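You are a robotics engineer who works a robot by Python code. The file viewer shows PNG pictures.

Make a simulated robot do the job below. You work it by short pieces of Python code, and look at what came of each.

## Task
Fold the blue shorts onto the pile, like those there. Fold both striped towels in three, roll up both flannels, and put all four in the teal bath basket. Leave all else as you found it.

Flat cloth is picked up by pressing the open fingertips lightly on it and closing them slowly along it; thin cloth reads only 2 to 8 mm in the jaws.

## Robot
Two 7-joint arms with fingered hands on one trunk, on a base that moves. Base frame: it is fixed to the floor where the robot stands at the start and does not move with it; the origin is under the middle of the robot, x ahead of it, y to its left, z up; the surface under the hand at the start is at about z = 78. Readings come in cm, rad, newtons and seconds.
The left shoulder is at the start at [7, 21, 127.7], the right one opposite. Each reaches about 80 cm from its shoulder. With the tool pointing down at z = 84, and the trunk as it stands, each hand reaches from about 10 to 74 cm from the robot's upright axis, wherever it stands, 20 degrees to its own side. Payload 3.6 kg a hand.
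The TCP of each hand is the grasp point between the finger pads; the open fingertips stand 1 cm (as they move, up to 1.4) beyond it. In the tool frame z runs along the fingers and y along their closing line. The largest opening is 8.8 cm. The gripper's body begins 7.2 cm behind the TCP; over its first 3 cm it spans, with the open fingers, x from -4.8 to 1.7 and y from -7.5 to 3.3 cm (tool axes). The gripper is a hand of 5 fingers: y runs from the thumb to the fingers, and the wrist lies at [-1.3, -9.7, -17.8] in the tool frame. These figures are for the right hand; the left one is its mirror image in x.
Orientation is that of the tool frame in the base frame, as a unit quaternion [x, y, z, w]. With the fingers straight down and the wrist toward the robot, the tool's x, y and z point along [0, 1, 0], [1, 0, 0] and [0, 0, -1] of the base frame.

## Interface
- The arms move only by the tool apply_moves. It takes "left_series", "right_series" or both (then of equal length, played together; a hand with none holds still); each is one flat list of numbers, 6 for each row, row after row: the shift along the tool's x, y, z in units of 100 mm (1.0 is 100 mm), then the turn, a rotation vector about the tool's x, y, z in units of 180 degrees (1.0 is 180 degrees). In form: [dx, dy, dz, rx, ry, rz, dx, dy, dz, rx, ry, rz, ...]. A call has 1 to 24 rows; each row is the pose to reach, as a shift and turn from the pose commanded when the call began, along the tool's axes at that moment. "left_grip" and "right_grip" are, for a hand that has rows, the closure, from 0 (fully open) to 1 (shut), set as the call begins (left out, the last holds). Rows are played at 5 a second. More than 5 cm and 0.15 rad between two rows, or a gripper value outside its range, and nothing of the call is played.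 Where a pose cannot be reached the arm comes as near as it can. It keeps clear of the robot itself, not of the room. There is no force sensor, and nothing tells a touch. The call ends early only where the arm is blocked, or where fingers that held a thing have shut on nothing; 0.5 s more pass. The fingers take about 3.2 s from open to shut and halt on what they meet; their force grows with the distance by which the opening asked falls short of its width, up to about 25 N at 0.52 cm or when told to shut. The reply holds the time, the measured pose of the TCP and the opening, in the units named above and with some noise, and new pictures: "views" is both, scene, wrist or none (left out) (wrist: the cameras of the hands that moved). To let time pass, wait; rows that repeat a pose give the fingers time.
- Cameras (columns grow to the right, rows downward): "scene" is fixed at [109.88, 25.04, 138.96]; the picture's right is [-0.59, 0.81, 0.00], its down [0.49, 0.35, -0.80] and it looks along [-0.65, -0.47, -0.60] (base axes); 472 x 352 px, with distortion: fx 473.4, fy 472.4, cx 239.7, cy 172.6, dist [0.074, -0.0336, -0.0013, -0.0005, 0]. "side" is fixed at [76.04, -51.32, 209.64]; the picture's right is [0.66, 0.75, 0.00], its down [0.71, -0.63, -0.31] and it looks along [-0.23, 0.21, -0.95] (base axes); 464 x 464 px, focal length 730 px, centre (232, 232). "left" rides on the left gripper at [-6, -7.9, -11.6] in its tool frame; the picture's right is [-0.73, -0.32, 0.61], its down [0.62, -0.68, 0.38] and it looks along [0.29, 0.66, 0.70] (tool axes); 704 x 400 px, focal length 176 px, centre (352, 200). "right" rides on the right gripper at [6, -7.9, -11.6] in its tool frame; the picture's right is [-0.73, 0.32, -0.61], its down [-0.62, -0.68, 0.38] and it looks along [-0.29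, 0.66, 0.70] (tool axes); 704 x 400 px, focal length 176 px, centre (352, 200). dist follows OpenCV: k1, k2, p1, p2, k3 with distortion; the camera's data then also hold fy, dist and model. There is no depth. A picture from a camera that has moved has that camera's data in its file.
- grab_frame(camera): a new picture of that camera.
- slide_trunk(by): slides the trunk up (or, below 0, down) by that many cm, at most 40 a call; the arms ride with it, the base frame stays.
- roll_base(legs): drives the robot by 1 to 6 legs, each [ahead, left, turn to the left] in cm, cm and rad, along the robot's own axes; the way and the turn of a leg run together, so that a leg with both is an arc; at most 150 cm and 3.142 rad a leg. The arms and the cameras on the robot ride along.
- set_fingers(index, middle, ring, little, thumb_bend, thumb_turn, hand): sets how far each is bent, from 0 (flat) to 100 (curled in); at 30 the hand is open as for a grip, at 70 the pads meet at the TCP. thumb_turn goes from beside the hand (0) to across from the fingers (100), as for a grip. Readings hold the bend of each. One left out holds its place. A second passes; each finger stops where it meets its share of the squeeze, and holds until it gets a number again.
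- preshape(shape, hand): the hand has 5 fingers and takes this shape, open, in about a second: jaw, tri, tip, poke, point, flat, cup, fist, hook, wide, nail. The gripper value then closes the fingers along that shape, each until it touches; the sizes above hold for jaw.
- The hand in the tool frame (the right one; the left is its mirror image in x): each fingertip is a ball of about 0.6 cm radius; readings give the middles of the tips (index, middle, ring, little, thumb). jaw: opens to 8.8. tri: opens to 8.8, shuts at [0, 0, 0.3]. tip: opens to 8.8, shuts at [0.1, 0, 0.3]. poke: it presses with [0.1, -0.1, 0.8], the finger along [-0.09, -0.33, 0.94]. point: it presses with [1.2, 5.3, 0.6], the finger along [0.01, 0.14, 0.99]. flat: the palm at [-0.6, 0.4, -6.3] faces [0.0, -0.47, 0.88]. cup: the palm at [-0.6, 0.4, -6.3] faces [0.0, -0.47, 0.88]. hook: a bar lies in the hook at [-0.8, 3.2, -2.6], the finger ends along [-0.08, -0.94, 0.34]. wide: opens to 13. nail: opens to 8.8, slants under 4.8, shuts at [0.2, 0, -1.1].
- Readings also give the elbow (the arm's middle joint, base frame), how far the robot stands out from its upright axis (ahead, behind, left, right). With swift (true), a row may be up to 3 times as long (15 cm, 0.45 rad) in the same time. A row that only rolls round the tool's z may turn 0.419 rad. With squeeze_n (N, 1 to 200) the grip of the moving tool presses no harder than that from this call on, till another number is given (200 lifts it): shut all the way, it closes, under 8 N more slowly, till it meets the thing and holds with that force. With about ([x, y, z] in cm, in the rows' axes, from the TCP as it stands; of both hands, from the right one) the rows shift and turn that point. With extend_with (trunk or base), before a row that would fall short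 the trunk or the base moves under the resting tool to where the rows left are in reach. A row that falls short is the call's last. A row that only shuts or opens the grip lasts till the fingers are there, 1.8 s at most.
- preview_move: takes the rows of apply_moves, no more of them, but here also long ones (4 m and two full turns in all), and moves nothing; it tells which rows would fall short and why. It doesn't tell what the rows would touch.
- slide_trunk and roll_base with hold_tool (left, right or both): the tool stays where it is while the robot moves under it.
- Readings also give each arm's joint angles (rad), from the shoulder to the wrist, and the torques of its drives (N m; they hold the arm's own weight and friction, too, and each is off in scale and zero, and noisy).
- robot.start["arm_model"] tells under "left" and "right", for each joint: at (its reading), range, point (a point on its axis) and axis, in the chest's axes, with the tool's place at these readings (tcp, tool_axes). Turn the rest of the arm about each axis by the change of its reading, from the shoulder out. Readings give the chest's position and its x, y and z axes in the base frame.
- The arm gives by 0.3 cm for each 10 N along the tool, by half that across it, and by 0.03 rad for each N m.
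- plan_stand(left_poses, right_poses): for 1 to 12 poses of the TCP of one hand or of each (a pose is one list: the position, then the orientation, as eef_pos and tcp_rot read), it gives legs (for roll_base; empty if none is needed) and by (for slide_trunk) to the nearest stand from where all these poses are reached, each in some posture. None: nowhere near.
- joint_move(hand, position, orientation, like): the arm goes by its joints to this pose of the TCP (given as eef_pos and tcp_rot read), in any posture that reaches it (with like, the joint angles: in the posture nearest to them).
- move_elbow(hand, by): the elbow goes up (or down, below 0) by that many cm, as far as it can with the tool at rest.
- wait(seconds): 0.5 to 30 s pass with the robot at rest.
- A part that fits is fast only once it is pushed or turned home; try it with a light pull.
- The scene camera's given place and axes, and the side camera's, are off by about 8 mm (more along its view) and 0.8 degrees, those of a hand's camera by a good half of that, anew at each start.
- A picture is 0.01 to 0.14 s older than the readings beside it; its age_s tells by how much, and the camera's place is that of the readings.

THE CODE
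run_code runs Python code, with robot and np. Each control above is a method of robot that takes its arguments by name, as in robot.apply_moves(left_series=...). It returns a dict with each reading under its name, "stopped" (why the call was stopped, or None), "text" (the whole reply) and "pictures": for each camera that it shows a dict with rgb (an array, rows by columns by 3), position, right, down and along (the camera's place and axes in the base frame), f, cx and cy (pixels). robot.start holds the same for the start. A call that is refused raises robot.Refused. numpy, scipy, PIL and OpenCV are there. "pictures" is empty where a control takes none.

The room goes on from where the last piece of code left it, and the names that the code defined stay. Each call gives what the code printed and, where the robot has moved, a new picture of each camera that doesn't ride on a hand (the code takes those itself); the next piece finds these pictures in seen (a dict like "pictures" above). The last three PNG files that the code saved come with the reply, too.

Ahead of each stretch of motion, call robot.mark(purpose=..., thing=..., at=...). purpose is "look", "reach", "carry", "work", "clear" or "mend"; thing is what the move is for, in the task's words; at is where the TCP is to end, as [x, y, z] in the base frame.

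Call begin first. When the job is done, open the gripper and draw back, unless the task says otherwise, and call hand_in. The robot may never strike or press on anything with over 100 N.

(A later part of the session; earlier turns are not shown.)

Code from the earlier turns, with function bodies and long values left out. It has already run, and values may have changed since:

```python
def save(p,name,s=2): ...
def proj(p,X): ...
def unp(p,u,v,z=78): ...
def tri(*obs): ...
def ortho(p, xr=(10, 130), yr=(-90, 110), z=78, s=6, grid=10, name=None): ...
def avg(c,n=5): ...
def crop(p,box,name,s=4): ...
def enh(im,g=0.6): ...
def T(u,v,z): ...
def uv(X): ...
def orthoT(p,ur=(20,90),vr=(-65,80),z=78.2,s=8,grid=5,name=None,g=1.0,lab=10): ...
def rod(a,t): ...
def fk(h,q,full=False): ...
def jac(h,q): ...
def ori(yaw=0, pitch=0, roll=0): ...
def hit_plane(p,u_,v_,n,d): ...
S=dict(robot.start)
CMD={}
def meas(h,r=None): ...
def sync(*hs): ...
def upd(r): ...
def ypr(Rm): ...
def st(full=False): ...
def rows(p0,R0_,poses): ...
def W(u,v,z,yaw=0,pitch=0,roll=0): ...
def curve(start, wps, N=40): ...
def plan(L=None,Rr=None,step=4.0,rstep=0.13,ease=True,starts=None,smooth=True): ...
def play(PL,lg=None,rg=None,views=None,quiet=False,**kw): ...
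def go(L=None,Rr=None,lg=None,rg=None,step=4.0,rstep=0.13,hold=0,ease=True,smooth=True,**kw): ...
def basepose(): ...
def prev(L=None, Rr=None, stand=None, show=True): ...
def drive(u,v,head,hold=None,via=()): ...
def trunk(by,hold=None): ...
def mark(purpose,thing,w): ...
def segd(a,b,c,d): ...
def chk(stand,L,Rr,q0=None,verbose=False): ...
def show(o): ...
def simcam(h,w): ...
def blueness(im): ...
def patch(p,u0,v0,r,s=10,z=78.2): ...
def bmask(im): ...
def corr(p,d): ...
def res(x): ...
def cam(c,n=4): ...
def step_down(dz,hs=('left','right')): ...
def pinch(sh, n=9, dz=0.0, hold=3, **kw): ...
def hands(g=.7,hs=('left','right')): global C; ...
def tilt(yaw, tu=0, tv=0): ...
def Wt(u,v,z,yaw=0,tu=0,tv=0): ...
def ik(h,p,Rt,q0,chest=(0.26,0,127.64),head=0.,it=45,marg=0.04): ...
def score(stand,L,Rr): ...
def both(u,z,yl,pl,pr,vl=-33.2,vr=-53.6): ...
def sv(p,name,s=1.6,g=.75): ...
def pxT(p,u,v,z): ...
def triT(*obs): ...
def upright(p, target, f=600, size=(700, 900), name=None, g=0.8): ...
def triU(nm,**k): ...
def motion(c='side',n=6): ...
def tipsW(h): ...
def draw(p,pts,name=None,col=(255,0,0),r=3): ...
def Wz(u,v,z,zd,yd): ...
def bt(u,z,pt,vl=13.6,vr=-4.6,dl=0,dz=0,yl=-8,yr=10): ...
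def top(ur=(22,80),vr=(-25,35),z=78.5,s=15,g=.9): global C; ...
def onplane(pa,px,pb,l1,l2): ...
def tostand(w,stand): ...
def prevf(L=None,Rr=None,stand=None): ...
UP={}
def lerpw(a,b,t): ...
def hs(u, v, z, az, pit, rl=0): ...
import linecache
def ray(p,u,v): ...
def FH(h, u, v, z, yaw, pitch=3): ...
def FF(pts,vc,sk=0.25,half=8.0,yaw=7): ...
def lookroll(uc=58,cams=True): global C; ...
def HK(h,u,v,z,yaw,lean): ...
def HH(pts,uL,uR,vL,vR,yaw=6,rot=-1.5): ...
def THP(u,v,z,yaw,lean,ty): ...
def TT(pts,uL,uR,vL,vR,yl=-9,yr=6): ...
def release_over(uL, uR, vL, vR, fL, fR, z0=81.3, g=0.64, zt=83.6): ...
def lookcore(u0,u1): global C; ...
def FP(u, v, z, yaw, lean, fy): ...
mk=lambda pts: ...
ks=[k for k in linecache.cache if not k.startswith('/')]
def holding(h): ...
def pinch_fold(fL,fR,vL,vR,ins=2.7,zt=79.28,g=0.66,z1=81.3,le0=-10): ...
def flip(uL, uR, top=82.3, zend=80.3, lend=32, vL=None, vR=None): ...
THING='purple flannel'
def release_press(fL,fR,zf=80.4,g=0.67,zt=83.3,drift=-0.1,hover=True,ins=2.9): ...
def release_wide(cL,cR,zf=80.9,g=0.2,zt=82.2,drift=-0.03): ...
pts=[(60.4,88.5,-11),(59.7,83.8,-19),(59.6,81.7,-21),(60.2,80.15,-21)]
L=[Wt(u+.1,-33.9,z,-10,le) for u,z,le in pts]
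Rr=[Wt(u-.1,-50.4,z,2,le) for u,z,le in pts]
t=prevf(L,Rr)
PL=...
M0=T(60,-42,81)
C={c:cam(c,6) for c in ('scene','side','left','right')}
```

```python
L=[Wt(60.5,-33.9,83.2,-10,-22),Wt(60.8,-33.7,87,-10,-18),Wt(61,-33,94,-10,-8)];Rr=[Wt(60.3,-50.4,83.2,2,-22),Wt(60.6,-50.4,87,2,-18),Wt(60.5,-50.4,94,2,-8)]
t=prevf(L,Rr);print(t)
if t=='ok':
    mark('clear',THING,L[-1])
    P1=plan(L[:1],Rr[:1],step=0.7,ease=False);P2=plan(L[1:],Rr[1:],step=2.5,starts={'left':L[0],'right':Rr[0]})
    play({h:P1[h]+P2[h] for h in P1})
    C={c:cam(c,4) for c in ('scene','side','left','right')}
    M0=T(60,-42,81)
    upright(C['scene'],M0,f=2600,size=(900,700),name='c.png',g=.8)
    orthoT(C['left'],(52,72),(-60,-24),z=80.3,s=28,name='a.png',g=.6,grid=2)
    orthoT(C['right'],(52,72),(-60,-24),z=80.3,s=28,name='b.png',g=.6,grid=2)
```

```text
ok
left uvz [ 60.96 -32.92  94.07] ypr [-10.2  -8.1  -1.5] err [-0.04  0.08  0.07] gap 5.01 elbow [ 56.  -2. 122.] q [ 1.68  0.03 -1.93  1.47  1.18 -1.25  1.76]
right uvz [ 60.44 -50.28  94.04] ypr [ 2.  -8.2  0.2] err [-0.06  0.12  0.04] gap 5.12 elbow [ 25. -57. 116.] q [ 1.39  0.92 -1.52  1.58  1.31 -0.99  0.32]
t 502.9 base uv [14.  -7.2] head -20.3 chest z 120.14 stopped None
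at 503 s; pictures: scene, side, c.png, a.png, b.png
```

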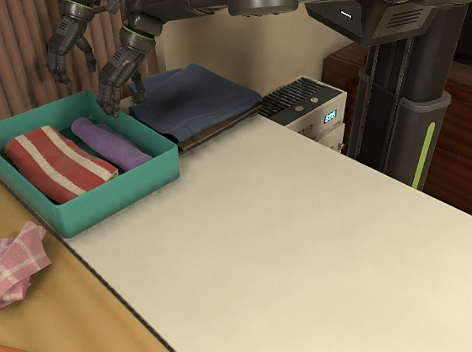

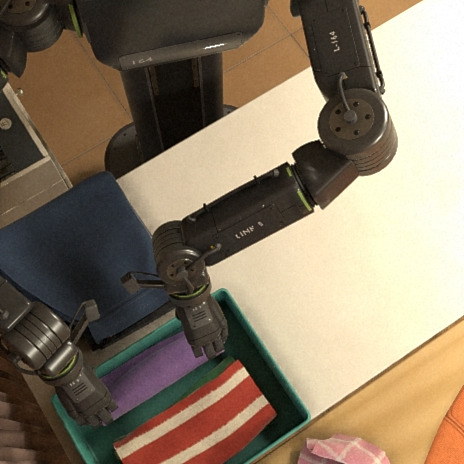

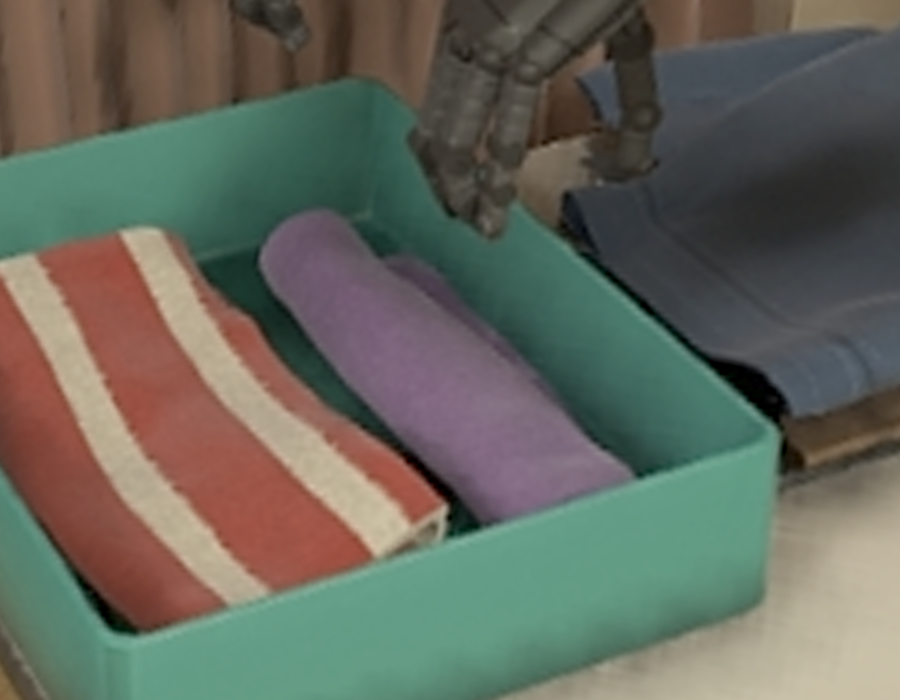

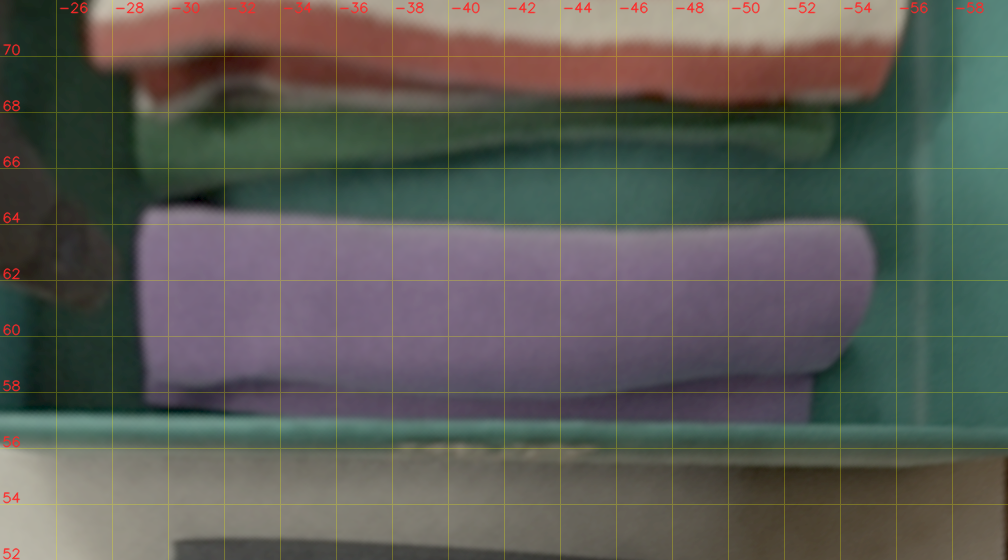

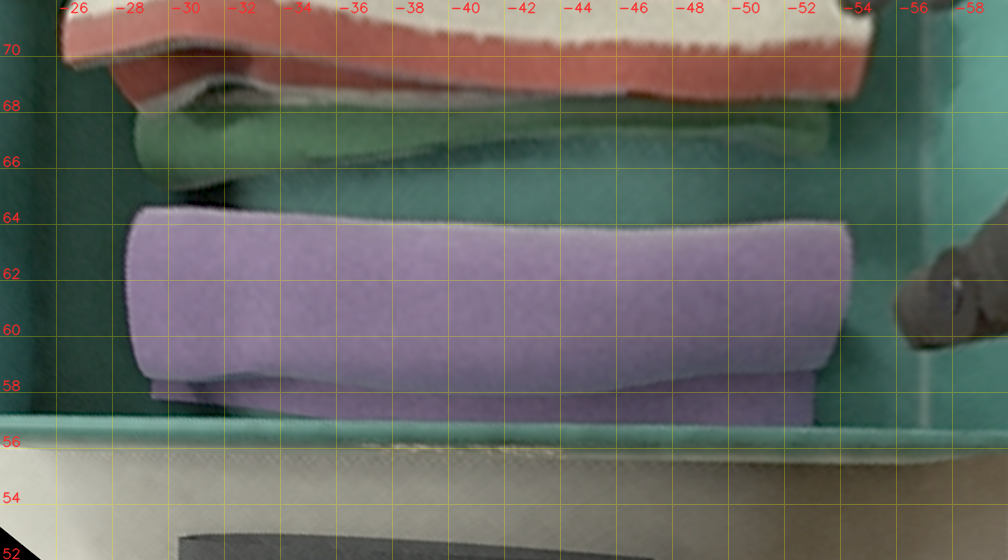

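```python
pts=[(64.8,86,-24),(64.9,82.5,-29),(64.9,80.2,-30),(63.3,80.2,-30),(61.9,80.7,-30),(61.1,81.8,-30)]
L=[FP(u+.15,-34.6,z,-8,le,2.1) for u,z,le in pts];Rr=[FP(u-.1,-50.8,z,3,le,2.1) for u,z,le in pts]
t=prevf(L,Rr);print(t)
if t=='ok':
    mark('mend',THING,L[-1])
    P1=plan(L[:2],Rr[:2],step=2.4);P2=plan(L[2:],Rr[2:],step=0.7,ease=False,starts={'left':L[1],'right':Rr[1]})
    play({h:P1[h]+P2[h] for h in P1},0.66,0.66)
    C={c:cam(c,4) for c in ('scene','side','left','right')}
    M0=T(60,-42,81)
    upright(C['scene'],M0,f=2600,size=(900,700),name='c.png',g=.8)
    orthoT(C['side'],(52,72),(-60,-24),z=80.3,s=28,name='a.png',g=.6,grid=2)
    orthoT(C['right'],(52,72),(-60,-24),z=80.3,s=28,name='b.png',g=.6,grid=2)
```

```text
ok
left uvz [ 59.58 -34.27  83.13] ypr [ -9.4 -29.5  -4.6] err [-0.02  0.04  0.03] gap 2.78 elbow [ 54.  -4. 111.] q [ 1.27 -0.05 -1.68  1.    1.24 -1.23  1.36]
right uvz [ 59.32 -50.87  83.17] ypr [  3.6 -30.1   1.7] err [-0.01  0.04  0.06] gap 2.82 elbow [ 32. -52. 112.] q [ 1.28  0.62 -1.61  1.07  1.48 -1.15  0.06]
t 506.8 base uv [14.  -7.2] head -20.3 chest z 120.22 stopped None
at 507 s; pictures: scene, side, c.png, a.png, b.png
```

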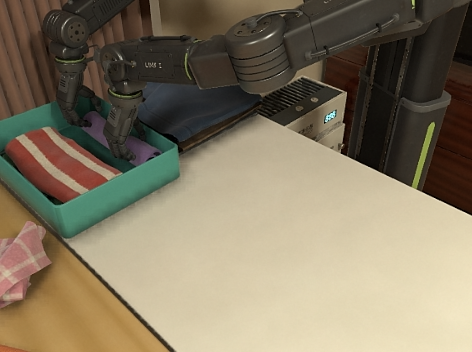

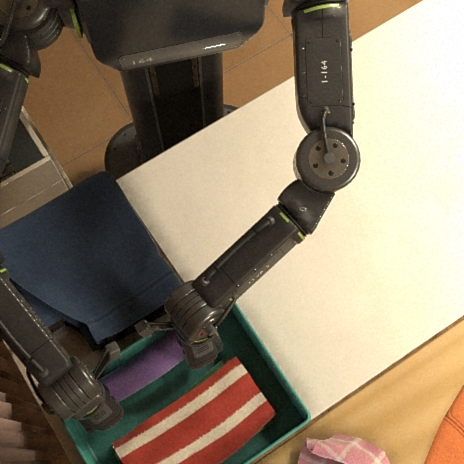

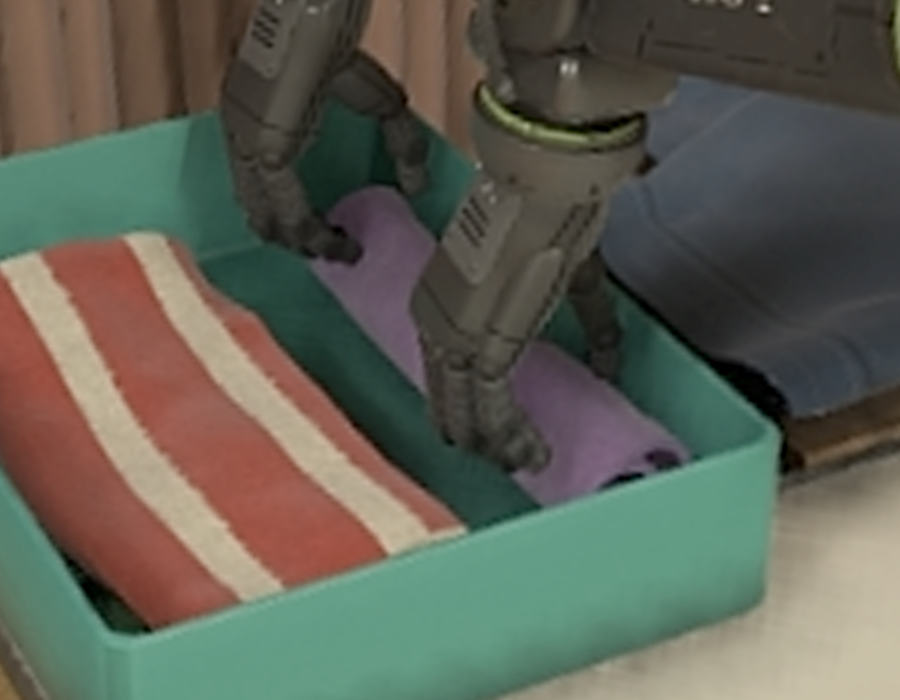

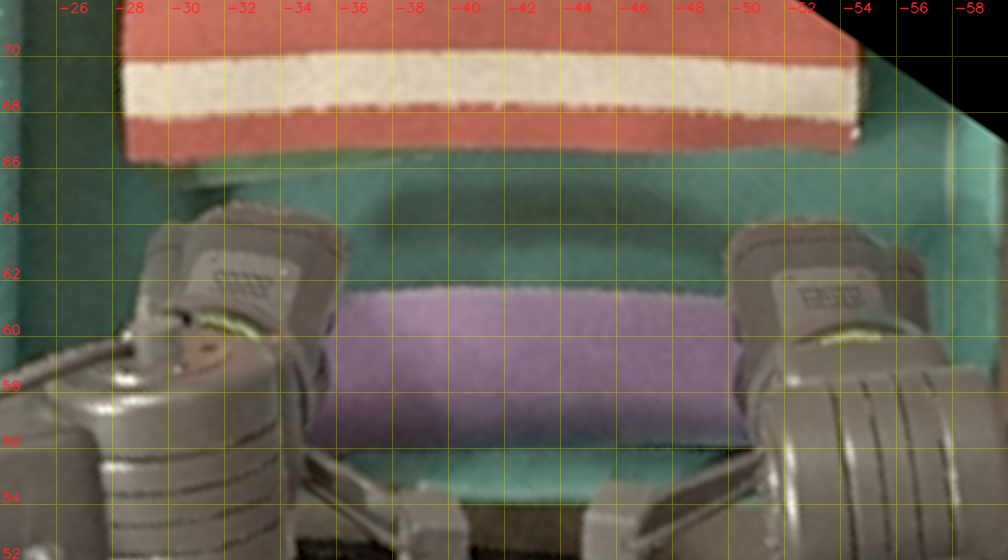

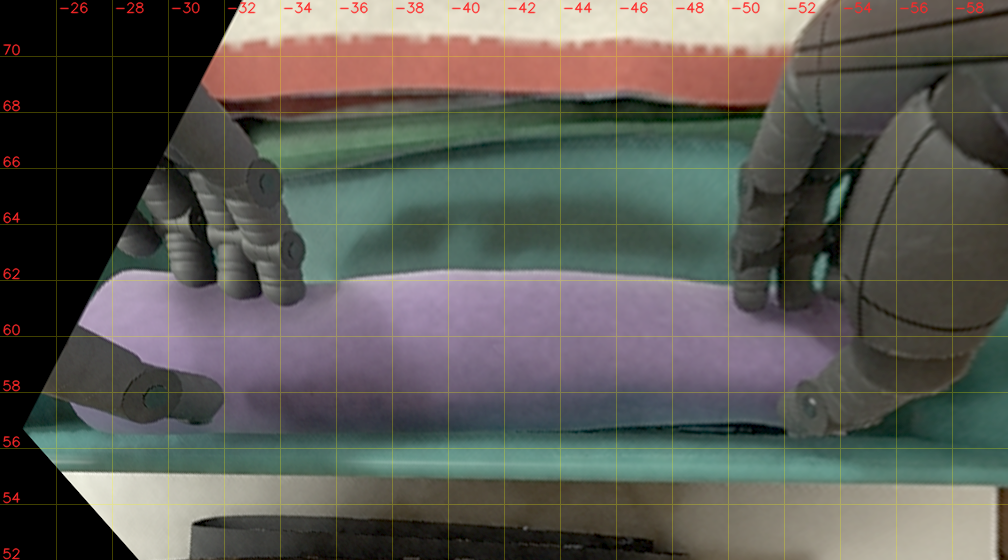

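```python
import os
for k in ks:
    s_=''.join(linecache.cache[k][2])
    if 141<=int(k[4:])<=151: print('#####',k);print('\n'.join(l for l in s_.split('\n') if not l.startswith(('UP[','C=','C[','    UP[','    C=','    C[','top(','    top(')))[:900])
print(len(os.listdir('pics')))
```

```text
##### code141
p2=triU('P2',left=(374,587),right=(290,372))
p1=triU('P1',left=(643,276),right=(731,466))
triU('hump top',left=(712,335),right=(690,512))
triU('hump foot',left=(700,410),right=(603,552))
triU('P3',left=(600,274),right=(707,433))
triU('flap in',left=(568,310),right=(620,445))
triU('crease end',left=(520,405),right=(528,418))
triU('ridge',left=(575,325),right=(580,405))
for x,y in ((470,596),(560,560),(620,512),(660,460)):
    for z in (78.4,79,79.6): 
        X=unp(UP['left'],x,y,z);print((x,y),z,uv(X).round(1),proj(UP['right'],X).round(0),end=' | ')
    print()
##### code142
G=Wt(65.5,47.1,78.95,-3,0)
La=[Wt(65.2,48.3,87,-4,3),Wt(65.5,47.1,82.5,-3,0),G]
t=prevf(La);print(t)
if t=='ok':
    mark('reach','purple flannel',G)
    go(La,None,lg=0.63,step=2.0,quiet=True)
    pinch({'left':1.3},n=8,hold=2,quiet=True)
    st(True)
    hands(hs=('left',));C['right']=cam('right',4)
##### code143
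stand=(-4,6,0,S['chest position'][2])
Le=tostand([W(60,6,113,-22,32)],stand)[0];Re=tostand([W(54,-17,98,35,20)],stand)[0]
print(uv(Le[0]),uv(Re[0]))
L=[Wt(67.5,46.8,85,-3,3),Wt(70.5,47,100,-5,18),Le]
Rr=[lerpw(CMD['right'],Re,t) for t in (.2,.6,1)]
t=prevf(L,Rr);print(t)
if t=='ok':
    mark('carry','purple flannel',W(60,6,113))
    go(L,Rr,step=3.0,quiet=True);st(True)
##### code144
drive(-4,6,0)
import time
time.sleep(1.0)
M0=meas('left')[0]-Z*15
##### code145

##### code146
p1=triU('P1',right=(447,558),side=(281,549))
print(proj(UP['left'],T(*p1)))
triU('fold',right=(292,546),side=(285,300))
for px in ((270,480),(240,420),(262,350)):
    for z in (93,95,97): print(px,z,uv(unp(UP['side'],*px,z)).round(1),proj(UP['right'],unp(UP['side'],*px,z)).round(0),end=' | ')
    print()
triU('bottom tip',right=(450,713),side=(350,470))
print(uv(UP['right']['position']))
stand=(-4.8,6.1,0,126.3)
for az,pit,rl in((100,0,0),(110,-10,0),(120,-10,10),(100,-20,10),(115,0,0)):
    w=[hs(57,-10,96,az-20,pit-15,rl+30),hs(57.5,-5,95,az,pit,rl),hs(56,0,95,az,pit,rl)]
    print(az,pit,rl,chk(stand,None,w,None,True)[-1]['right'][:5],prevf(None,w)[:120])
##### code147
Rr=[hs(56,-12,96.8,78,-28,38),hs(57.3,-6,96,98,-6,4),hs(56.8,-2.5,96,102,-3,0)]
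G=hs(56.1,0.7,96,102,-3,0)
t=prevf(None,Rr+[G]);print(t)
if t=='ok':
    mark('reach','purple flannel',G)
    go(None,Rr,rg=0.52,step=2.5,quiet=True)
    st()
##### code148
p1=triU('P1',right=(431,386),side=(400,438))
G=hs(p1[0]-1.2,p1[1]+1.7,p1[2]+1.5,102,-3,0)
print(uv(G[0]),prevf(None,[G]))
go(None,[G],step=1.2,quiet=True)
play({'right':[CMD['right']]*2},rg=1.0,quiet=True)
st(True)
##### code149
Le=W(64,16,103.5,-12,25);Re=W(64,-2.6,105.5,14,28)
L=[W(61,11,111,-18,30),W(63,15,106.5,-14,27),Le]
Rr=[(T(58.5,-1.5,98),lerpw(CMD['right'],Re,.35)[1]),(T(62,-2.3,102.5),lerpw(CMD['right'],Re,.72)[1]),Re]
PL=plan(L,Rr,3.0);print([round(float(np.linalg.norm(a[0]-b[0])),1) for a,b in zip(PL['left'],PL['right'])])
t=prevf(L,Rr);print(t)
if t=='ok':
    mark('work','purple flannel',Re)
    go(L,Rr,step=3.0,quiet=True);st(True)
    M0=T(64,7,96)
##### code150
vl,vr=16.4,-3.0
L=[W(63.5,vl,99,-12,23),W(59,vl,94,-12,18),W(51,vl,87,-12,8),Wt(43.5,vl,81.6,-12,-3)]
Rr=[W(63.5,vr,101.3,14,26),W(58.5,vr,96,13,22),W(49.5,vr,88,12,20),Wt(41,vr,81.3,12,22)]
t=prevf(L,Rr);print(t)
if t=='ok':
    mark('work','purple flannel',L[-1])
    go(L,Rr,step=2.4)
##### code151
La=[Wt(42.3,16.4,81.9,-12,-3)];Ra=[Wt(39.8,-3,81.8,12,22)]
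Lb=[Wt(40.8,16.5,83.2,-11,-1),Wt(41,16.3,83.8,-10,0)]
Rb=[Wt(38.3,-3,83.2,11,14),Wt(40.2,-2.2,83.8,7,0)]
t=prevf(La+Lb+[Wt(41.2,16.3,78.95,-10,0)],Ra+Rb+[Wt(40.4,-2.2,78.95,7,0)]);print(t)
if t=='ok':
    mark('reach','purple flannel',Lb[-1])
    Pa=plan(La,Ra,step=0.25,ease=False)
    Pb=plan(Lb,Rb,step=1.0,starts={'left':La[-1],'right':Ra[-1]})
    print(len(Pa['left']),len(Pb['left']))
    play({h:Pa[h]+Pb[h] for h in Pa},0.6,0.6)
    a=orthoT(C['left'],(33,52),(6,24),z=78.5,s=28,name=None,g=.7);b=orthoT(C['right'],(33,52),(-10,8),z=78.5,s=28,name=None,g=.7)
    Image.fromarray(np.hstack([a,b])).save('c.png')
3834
at 507 s; pictures: none, as the robot has not moved
```

```python
Qw={'left':np.array([1.33,0.52,-1.8,1.51,0.83,-0.92,1.18]),'right':np.array([1.18,0.5,-1.58,1.51,0.73,-1.06,1.12])}
for cz in (120.3,126.3):
    sd=(-4.5,6,0,cz)
    L=[W(60,6,100,-22,20),W(60,6,111,-22,32),W(60,6,111,-22,32),W(64,16,103.5,-12,25),W(51,16.4,87,-12,8),Wt(43.5,16.4,81.6,-12,-3),Wt(41.9,16.4,78.95,-9,0),Wt(43.2,16.5,100,-9,14),Wt(64,16,82.5,-9,48)]
    Rr=[W(54,-17,98,35,20),hs(57.3,-6,94,98,-6,4),hs(56.1,0.7,94,102,-3,0),W(64,-2.6,105.5,14,28),W(49.5,-3,88,12,20),Wt(41,-3,81.3,12,22),Wt(41.4,-2,78.95,6,0),Wt(42.8,-2.3,100,6,14),Wt(64,-2,82.5,6,48)]
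    for o in chk(sd,L,Rr,Qw):print(cz,o)
for sd in ((8,35,12,120.3),(10,34,14,120.3),(4,34,12,120.3)):
    print(sd,chk(sd,[Wt(55,54,93,0,10),Wt(53,52,82,0,0),Wt(53,52,82,45,0),Wt(53,52,82,-45,0),Wt(55,60,79,30,0)],[W(56,33,94,50,8)]*5,Qw))
```

```text
120.3 {'left': (np.float64(0.0), 47, 6, np.float64(0.58)), 'right': (np.float64(0.0), 43, 4, np.float64(0.76)), 'd': 24}
120.3 {'left': (np.float64(0.0), 44, 6, np.float64(0.52)), 'right': (np.float64(0.0), 56, 5, np.float64(0.44)), 'd': 21}
120.3 {'left': (np.float64(0.0), 44, 6, np.float64(0.51)), 'right': (np.float64(0.0), 55, 6, np.float64(0.51)), 'd': 18}
120.3 {'left': (np.float64(0.0), 47, 6, np.float64(0.56)), 'right': (np.float64(0.0), 46, 6, np.float64(0.47)), 'd': 19}
120.3 {'left': (np.float64(0.0), 42, 6, np.float64(0.41)), 'right': (np.float64(0.0), 39, 6, np.float64(0.37)), 'd': 19}
120.3 {'left': (np.float64(0.0), 40, 6, np.float64(0.33)), 'right': (np.float64(0.0), 36, 6, np.float64(0.31)), 'd': 20}
120.3 {'left': (np.float64(0.0), 39, 6, np.float64(0.3)), 'right': (np.float64(0.0), 39, 6, np.float64(0.14)), 'd': 18}
120.3 {'left': (np.float64(0.0), 29, 6, np.float64(0.1)), 'right': (np.float64(0.0), 29, 6, np.float64(0.07)), 'd': 19}
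120.3 {'left': (np.float64(0.0), 54, 6, np.float64(0.59)), 'right': (np.float64(0.0), 55, 6, np.float64(0.51)), 'd': 18}
126.3 {'left': (np.float64(0.0), 48, 6, np.float64(0.65)), 'right': (np.float64(0.0), 44, 3, np.float64(0.77)), 'd': 24}
126.3 {'left': (np.float64(0.0), 44, 6, np.float64(0.56)), 'right': (np.float64(0.0), 59, 6, np.float64(0.29)), 'd': 21}
126.3 {'left': (np.float64(0.0), 44, 6, np.float64(0.55)), 'right': (np.float64(0.0), 58, 6, np.float64(0.34)), 'd': 18}
126.3 {'left': (np.float64(0.0), 48, 6, np.float64(0.63)), 'right': (np.float64(0.0), 47, 6, np.float64(0.51)), 'd': 19}
126.3 {'left': (np.float64(0.0), 44, 6, np.float64(0.5)), 'right': (np.float64(0.0), 42, 6, np.float64(0.52)), 'd': 19}
126.3 {'left': (np.float64(0.0), 43, 6, np.float64(0.42)), 'right': (np.float64(0.0), 41, 6, np.float64(0.57)), 'd': 20}
126.3 {'left': (np.float64(0.0), 43, 6, np.float64(0.41)), 'right': (np.float64(0.0), 43, 6, np.float64(0.29)), 'd': 18}
126.3 {'left': (np.float64(0.0), 31, 6, np.float64(0.06)), 'right': (np.float64(0.0), 31, 6, np.float64(0.04)), 'd': 19}
126.3 {'left': (np.float64(0.0), 58, 2, np.float64(0.6)), 'right': (np.float64(0.0), 58, 2, np.float64(0.54)), 'd': 18}
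(8, 35, 12, 120.3) [{'left': (np.float64(0.0), 34, 6, np.float64(0.25)), 'right': (np.float64(0.0), 33, 4, np.float64(0.33)), 'd': 21}, {'left': (np.float64(0.0), 39, 6, np.float64(0.3)), 'right': (np.float64(0.0), 33, 4, np.float64(0.33)), 'd': 21}, {'left': (np.float64(0.0), 42, 6, np.float64(0.04)), 'right': (np.float64(0.0), 33, 4, np.float64(0.33)), 'd': 17}, {'left': (np.float64(0.0), 42, 3, np.float64(0.09)), 'right': (np.float64(0.0), 33, 4, np.float64(0.33)), 'd': 23}, {'left': (np.float64(0.0), 43, 6, np.float64(0.18)), 'right': (np.float64(0.0), 33, 4, np.float64(0.33)), 'd': 25}]
(10, 34, 14, 120.3) [{'left': (np.float64(0.0), 33, 6, np.float64(0.24)), 'right': (np.float64(0.0), 30, 4, np.float64(0.24)), 'd': 21}, {'left': (np.float64(0.0), 38, 6, np.float64(0.3)), 'right': (np.float64(0.0), 30, 4, np.float64(0.24)), 'd': 21}, {'left': (np.float64(0.0), 41, 6, np.float64(0.04)), 'right': (np.float64(0.0), 30, 4, np.float64(0.24)), 'd': 17}, {'left': (np.float64(0.0), 41, 3, np.float64(0.08)), 'right': (np.float64(0.0), 30, 4, np.float64(0.24)), 'd': 23}, {'left': (np.float64(0.0), 42, 6, np.float64(0.18)), 'right': (np.float64(0.0), 30, 4, np.float64(0.24)), 'd': 25}]
(4, 34, 12, 120.3) [{'left': (np.float64(0.0), 38, 6, np.float64(0.34)), 'right': (np.float64(0.0), 37, 4, np.float64(0.49)), 'd': 21}, {'left': (np.float64(0.0), 42, 6, np.float64(0.38)), 'right': (np.float64(0.0), 37, 4, np.float64(0.49)), 'd': 21}, {'left': (np.float64(0.0), 45, 6, np.float64(0.06)), 'right': (np.float64(0.0), 37, 4, np.float64(0.49)), 'd': 17}, {'left': (np.float64(0.0), 46, 3, np.float64(0.04)), 'right': (np.float64(0.0), 37, 4, np.float64(0.49)), 'd': 23}, {'left': (np.float64(0.0), 46, 6, np.float64(0.24)), 'right': (np.float64(0.0), 37, 4, np.float64(0.49)), 'd': 25}]
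at 507 s; pictures: none, as the robot has not moved
```

```python
stand=(7,33,13,S['chest position'][2])
Lf=[Wt(55,54,94,0,8)];Rf=[W(58,35,94,50,8)]
Le=tostand(Lf,stand);Re=tostand(Rf,stand)
print([uv(w[0]).round(1) for w in Le+Re])
L=[Wt(60.0,-34.3,86.5,-8,-28),Wt(60.5,-32,92.5,-10,-18)]+Le;Rr=[Wt(59.8,-50.8,86.5,3,-28),Wt(60,-49.5,92.5,4,-18)]+Re
t=prevf(L,Rr);print(t)
if t=='ok':
    mark('clear',THING,L[1])
    go(L,Rr,lg=0.6,rg=0.55,step=3.5)
    C={c:cam(c,4) for c in ('scene','side','right')}
    upright(C['scene'],T(60,-42,81),f=2600,size=(900,700),name='c.png',g=.8)
    orthoT(C['side'],(52,72),(-60,-24),z=80.3,s=28,name='a.png',g=.6,grid=2)
    upright(C['right'],T(60,-42,81),f=450,size=(900,700),name='b.png',g=.6)
```

```text
[array([ 65.7, -16.1,  94. ]), array([ 57.8, -33.6,  94. ])]
ok
left uvz [ 65.62 -15.89  94.  ] ypr [-33.1   7.9  -0.1] err [-0.06  0.17  0.  ] gap 3.42 elbow [ 57.  19. 121.] q [ 1.64  0.73 -1.99  2.09  0.57 -1.03  1.54]
right uvz [ 57.76 -33.42  94.05] ypr [16.6  8.  -0.2] err [0.01 0.16 0.05] gap 3.87 elbow [ 24. -57. 114.] q [ 1.24  0.91 -1.51  2.07  0.79 -0.84  0.73]
t 509.4 base uv [14.  -7.2] head -20.3 chest z 120.25 stopped None
at 509 s; pictures: scene, side, c.png, a.png, b.png
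```

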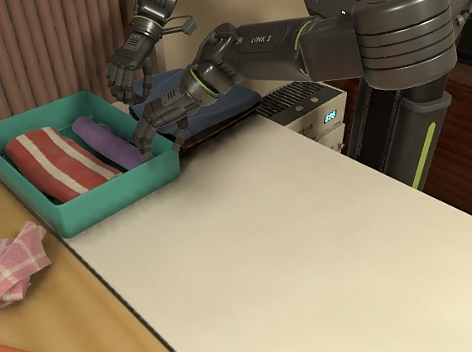

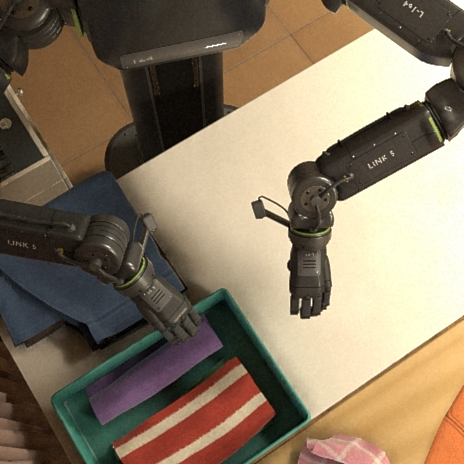

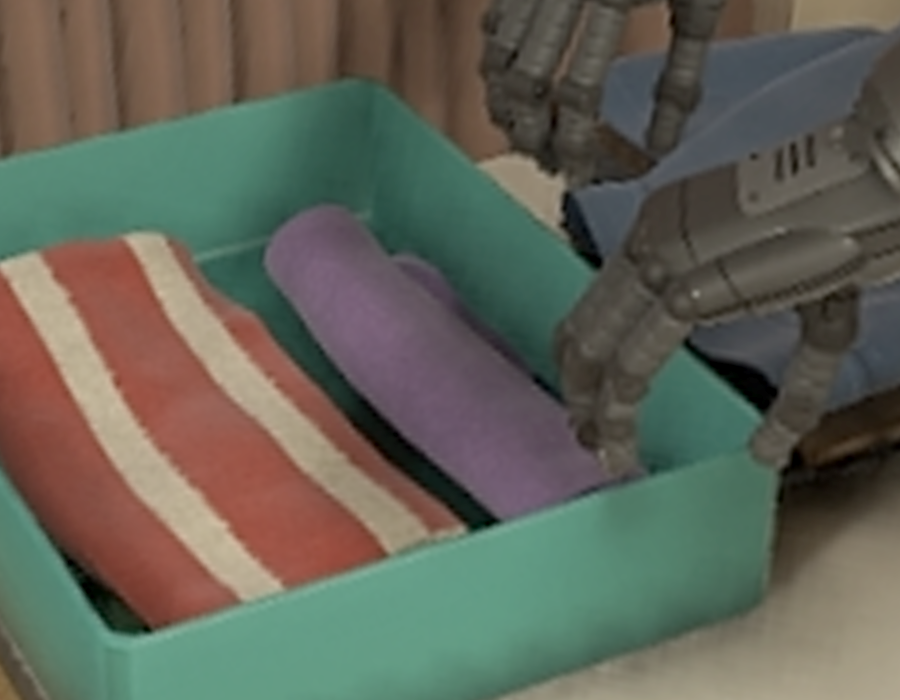

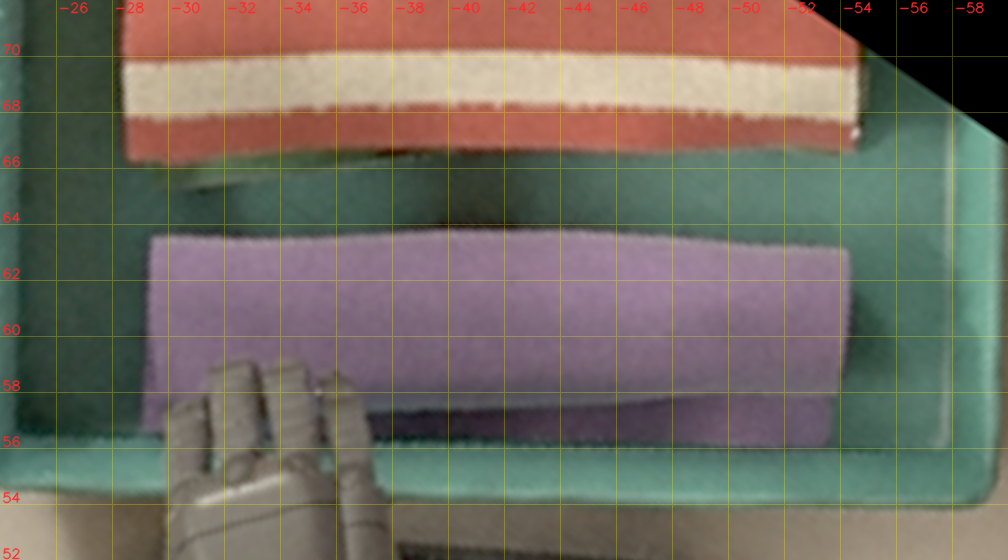

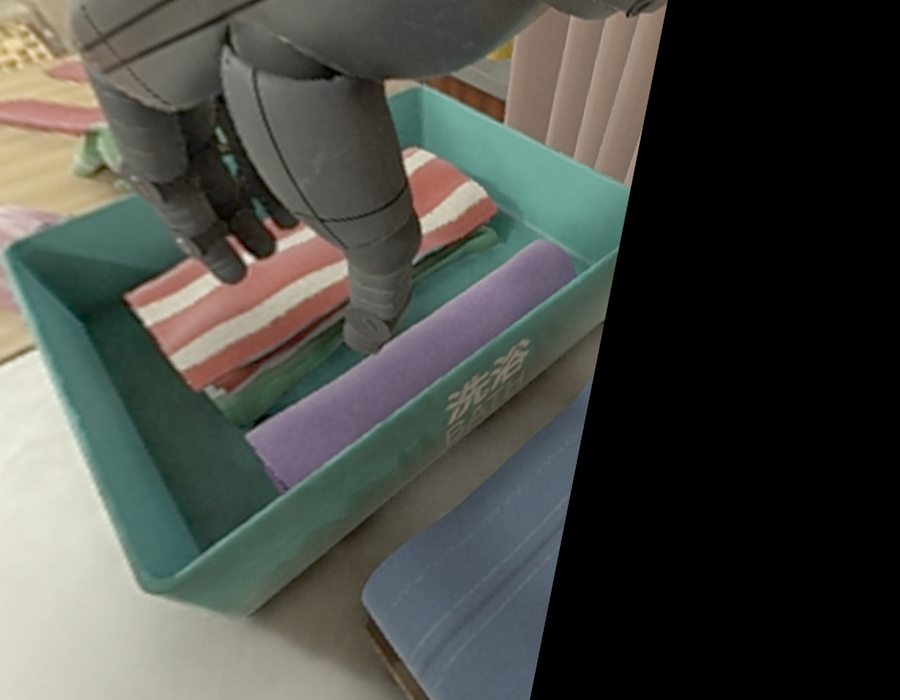

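```python
THING='yellow flannel'
mark('reach',THING,Wt(55,54,94))
drive(7,33,13)
C={c:cam(c,6) for c in ('left','right')}
UP['left']=upright(C['left'],T(56,53,80),f=800,size=(1000,800),name='a.png',g=.7)
UP['right']=upright(C['right'],T(56,53,80),f=1000,size=(1000,800),name='b.png',g=.7)
orthoT(C['left'],(42,70),(38,68),z=79.5,s=28,name='c.png',g=.7)
print(uv(C['left']['position']),uv(C['right']['position']))
```

```text
left uvz [55.28 53.91 94.  ] ypr [-0.   7.8  0. ] err [0. 0. 0.] gap 3.42 elbow [ 29.  79. 121.] q [ 1.64  0.73 -1.99  2.09  0.57 -1.03  1.54]
right uvz [58.28 34.92 93.98] ypr [49.7  8.  -0.1] err [0. 0. 0.] gap 3.87 elbow [ 43.  -3. 114.] q [ 1.24  0.91 -1.51  2.07  0.8  -0.84  0.73]
t 512.1 base uv [ 7.1 33.3] head 13.0 chest z 120.25 stopped None
[ 45.66622299  47.9048441  104.25113003] [ 47.41056112  31.88191208 104.50139784]
at 512 s; pictures: scene, side, a.png, b.png, c.png
```

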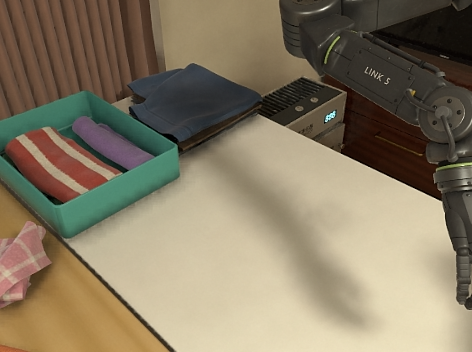

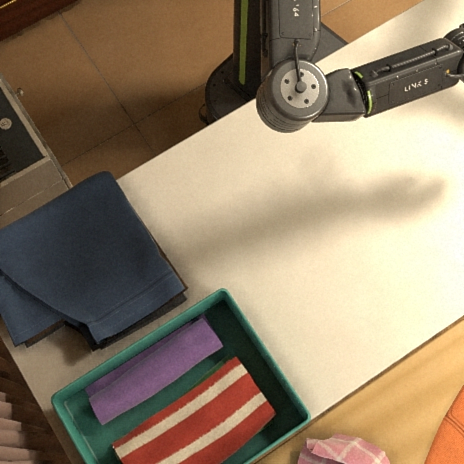

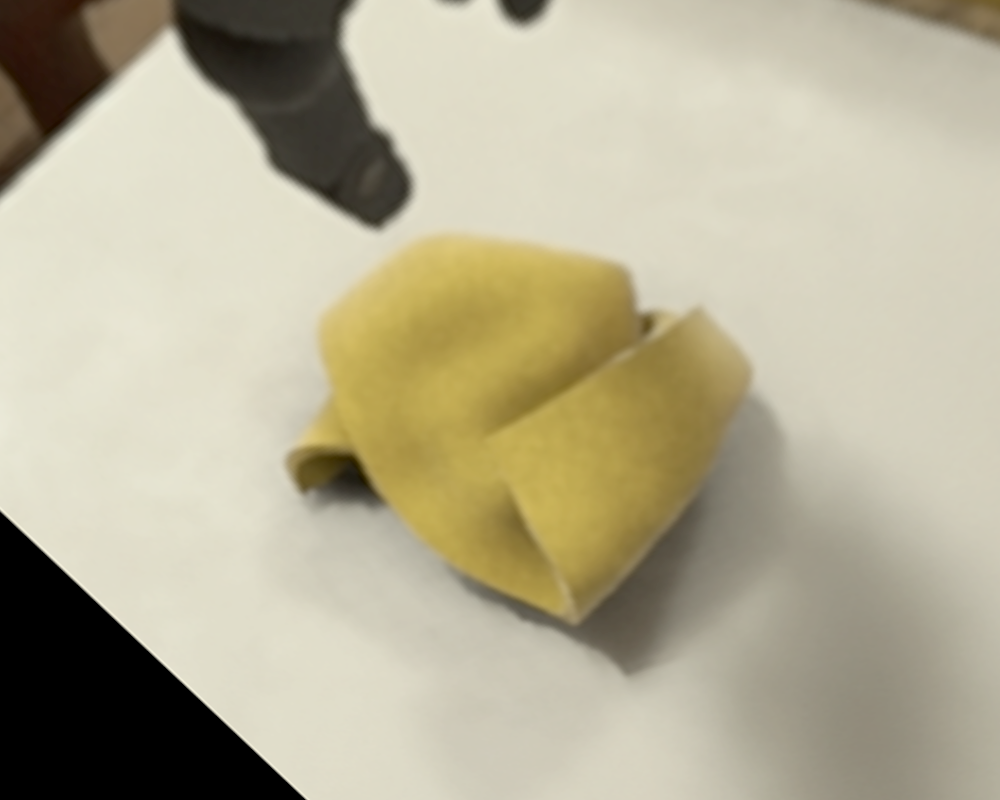

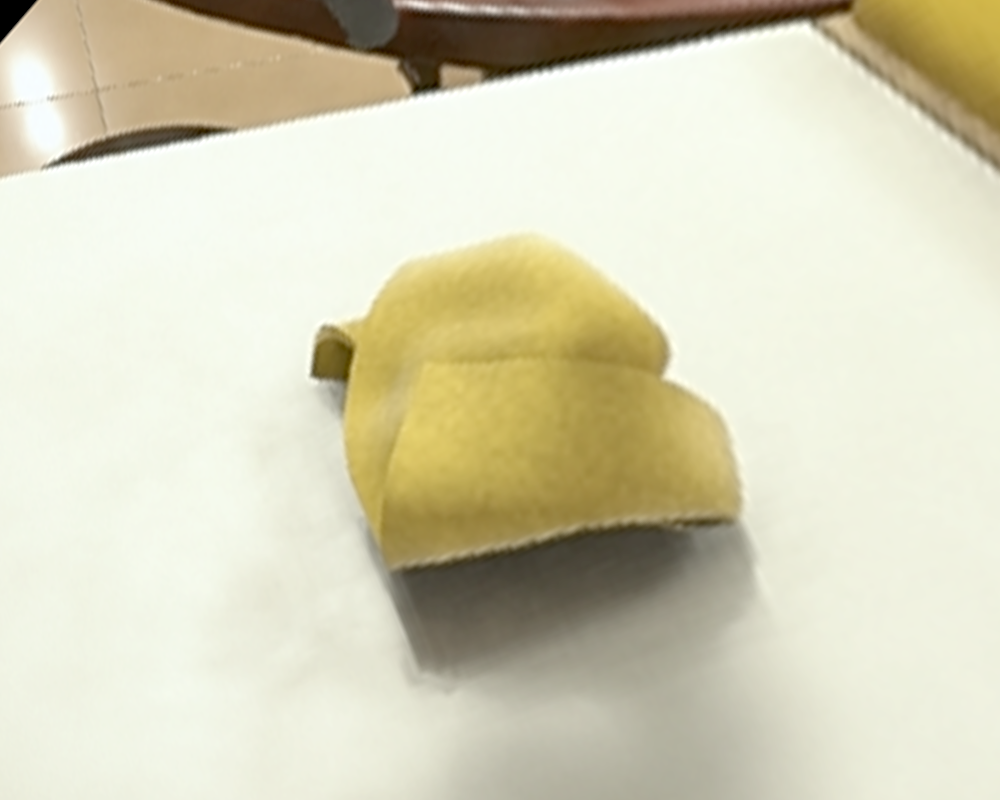

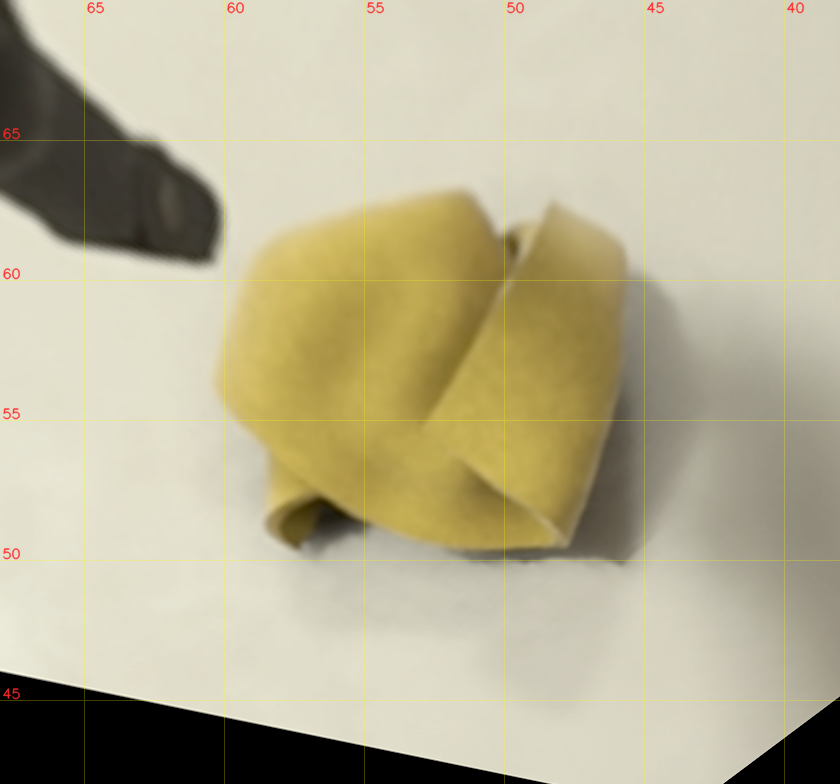

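```python
p1=triU('corner',left=(484,437),right=(422,362))
triU('fold near',left=(572,622),right=(393,571))
triU('edge far',left=(700,308),right=(712,402))
triU('fold far',left=(752,372),right=(740,517))
triU('curl',left=(303,490),right=(312,376))
triU('dome left',left=(322,322),right=(405,266))
triU('dome far',left=(440,236),right=(530,235))
triU('dome right',left=(625,270),right=(666,335))
C={c:cam(c,10) for c in ('left','right')}
UP['left2']=upright(C['left'],T(53.5,51.5,82),f=1700,size=(1000,800),name='a.png',g=1.3)
UP['right2']=upright(C['right'],T(53.5,51.5,82),f=2000,size=(1000,800),name='b.png',g=1.5)
```

```text
corner [53.2 52.1 83.7] [0.03 0.03]
fold near [50.5 47.9 80. ] [0.1 0.1]
edge far [60.7 48.2 82.6] [0.14 0.14]
fold far [60.8 45.8 80. ] [0.06 0.06]
curl [50.6 57.7 78.8] [0. 0.]
dome left [55.  59.1 81.7] [0.24 0.24]
dome far [58.5 56.4 83.8] [0.1 0.1]
dome right [60.6 50.8 83.2] [0.09 0.09]
at 512 s; pictures: a.png, b.png
```

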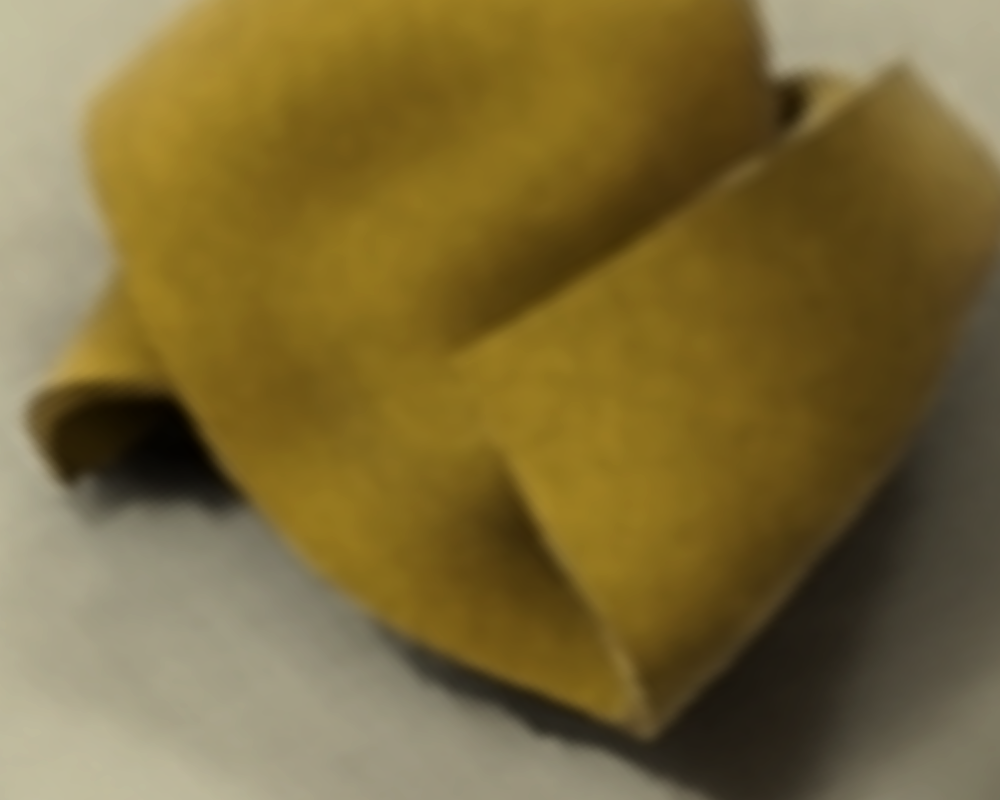

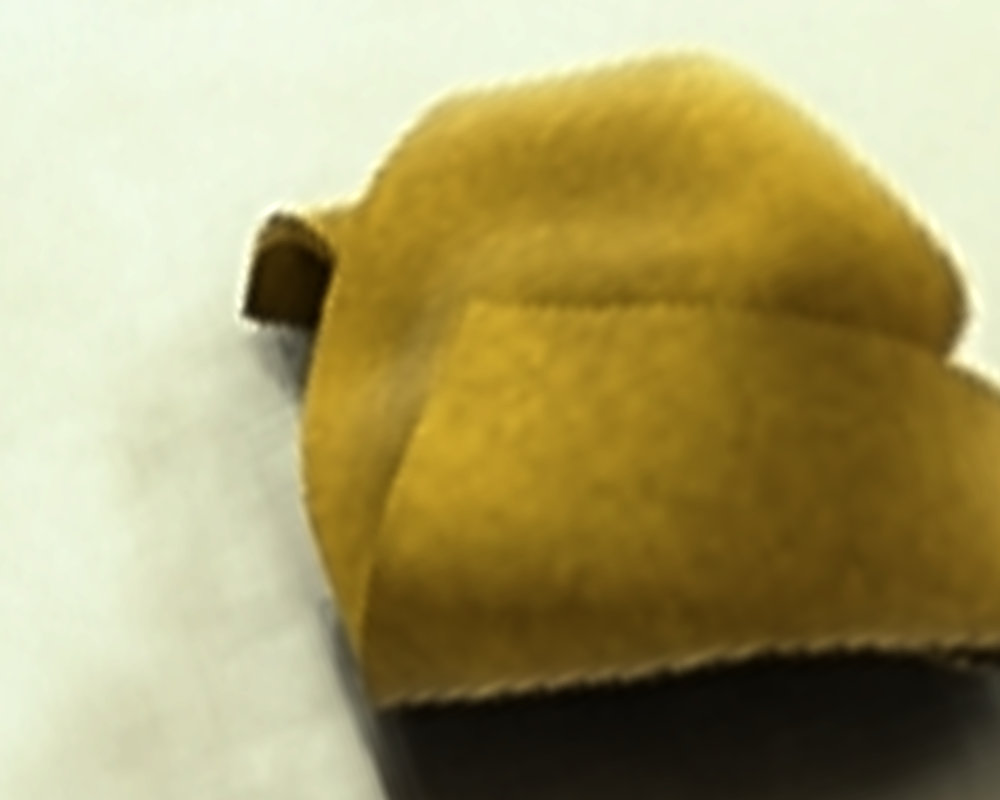

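```python
def THW(u,v,z,yaw,pit,ty):
    Rm=ori(yaw,pit);return (T(u,v,z)-Rm@np.array([0,ty,0.3]),Rm)
for yaw in(-45,-55,-65,-75):
    for pit in(30,40):
        w=[THW(52.3,55.5,86,yaw,pit,-2.0),THW(54,51.2,82.1,yaw,pit,-2.0)]
        sd=(7.1,33.3,13,120.25)
        print(yaw,pit,chk(sd,w,None,None,True)[-1]['left'],prevf(w)[:100])
```

```text
-45 30 (np.float64(0.0), 44, 4, np.float64(0.84), [23.0, 79.0, 107.0], [0.96, 0.81, -1.6, 1.67, -0.25, 0.03, 1.3]) ok
-45 40 (np.float64(0.0), 45, 4, np.float64(0.89), [18.0, 77.0, 100.0], [0.53, 0.75, -1.08, 1.62, -0.64, 0.24, 1.43]) ok
-55 30 (np.float64(0.0), 46, 3, np.float64(0.84), [25.0, 79.0, 108.0], [1.07, 0.77, -1.72, 1.57, -0.13, 0.25, 1.19]) ok
-55 40 (np.float64(0.0), 48, 6, np.float64(0.98), [21.0, 78.0, 103.0], [0.72, 0.76, -1.28, 1.5, -0.35, 0.43, 1.21]) ok
-65 30 (np.float64(0.0), 49, 3, np.float64(0.74), [27.0, 78.0, 110.0], [1.16, 0.72, -1.82, 1.44, -0.11, 0.48, 1.16]) ok
-65 40 (np.float64(0.0), 50, 6, np.float64(0.77), [24.0, 77.0, 105.0], [0.9, 0.73, -1.5, 1.36, -0.19, 0.64, 1.1]) ok
-75 30 (np.float64(0.0), 51, 3, np.float64(0.7), [29.0, 77.0, 110.0], [1.2, 0.64, -1.87, 1.31, -0.14, 0.7, 1.15]) ok
-75 40 (np.float64(0.0), 53, 6, np.float64(0.55), [27.0, 76.0, 106.0], [1.02, 0.65, -1.65, 1.2, -0.14, 0.87, 1.07]) ok
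at 512 s; pictures: scene, side
```

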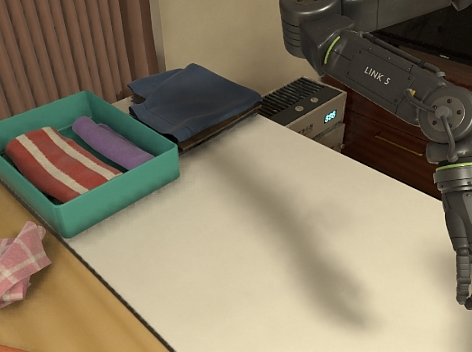

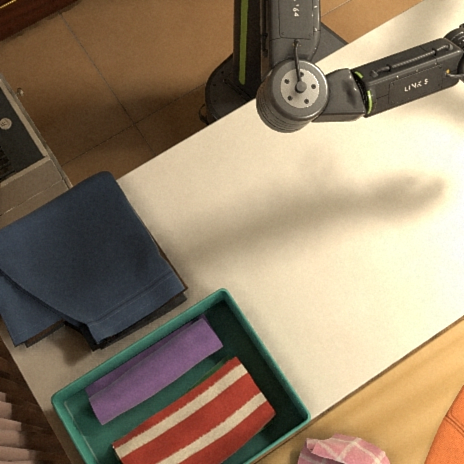

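```python
w=[THW(52.0,55.6,87.5,-52,28,-2.0),THW(52.6,54.3,84.3,-65,36,-2.0)]
t=prevf(w);print(t)
if t=='ok':
    mark('reach',THING,THW(54,51.2,82.1,-65,36,-2.0))
    go(w,None,lg=0.68,step=2.2,rstep=0.14,quiet=True);st()
    print([uv(x).round(1).tolist() for x in tipsW('left')])
    C={c:cam(c,6) for c in ('left','right')}
    UP['left']=upright(C['left'],T(53.5,51.5,82.5),f=750,size=(1000,800),name='a.png',g=.9)
    UP['right']=upright(C['right'],T(53.5,51.5,82.5),f=1600,size=(1000,800),name='b.png',g=1.1)
    print(uv(C['left']['position']),proj(UP['left'],T(*p1)),proj(UP['right'],T(*p1)))
```

```text
ok
left uvz [53.19 53.09 85.68] ypr [-64.8  36.1   0. ] err [-0.02  0.1  -0.04] gap 2.98 elbow [ 24.  81. 110.] q [ 1.14  0.85 -1.78  1.52  0.01  0.58  1.02]
right uvz [58.16 35.16 94.05] ypr [49.8  7.9 -0.2] err [-0.12  0.24  0.07] gap 3.87 elbow [ 43.  -3. 114.] q [ 1.24  0.91 -1.51  2.07  0.8  -0.84  0.73]
t 515.4 base uv [ 7.1 33.3] head 13.0 chest z 120.25 stopped None
[[53.5, 51.2, 86.6], [54.7, 51.8, 86.6], [56.0, 52.6, 86.9], [56.9, 53.5, 87.8], [52.6, 54.5, 84.3]]
[42.17035425 62.54870905 90.16345422] [490.10173503 364.334842  ] [473.28622383 336.75380256]
at 515 s; pictures: scene, side, a.png, b.png
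```

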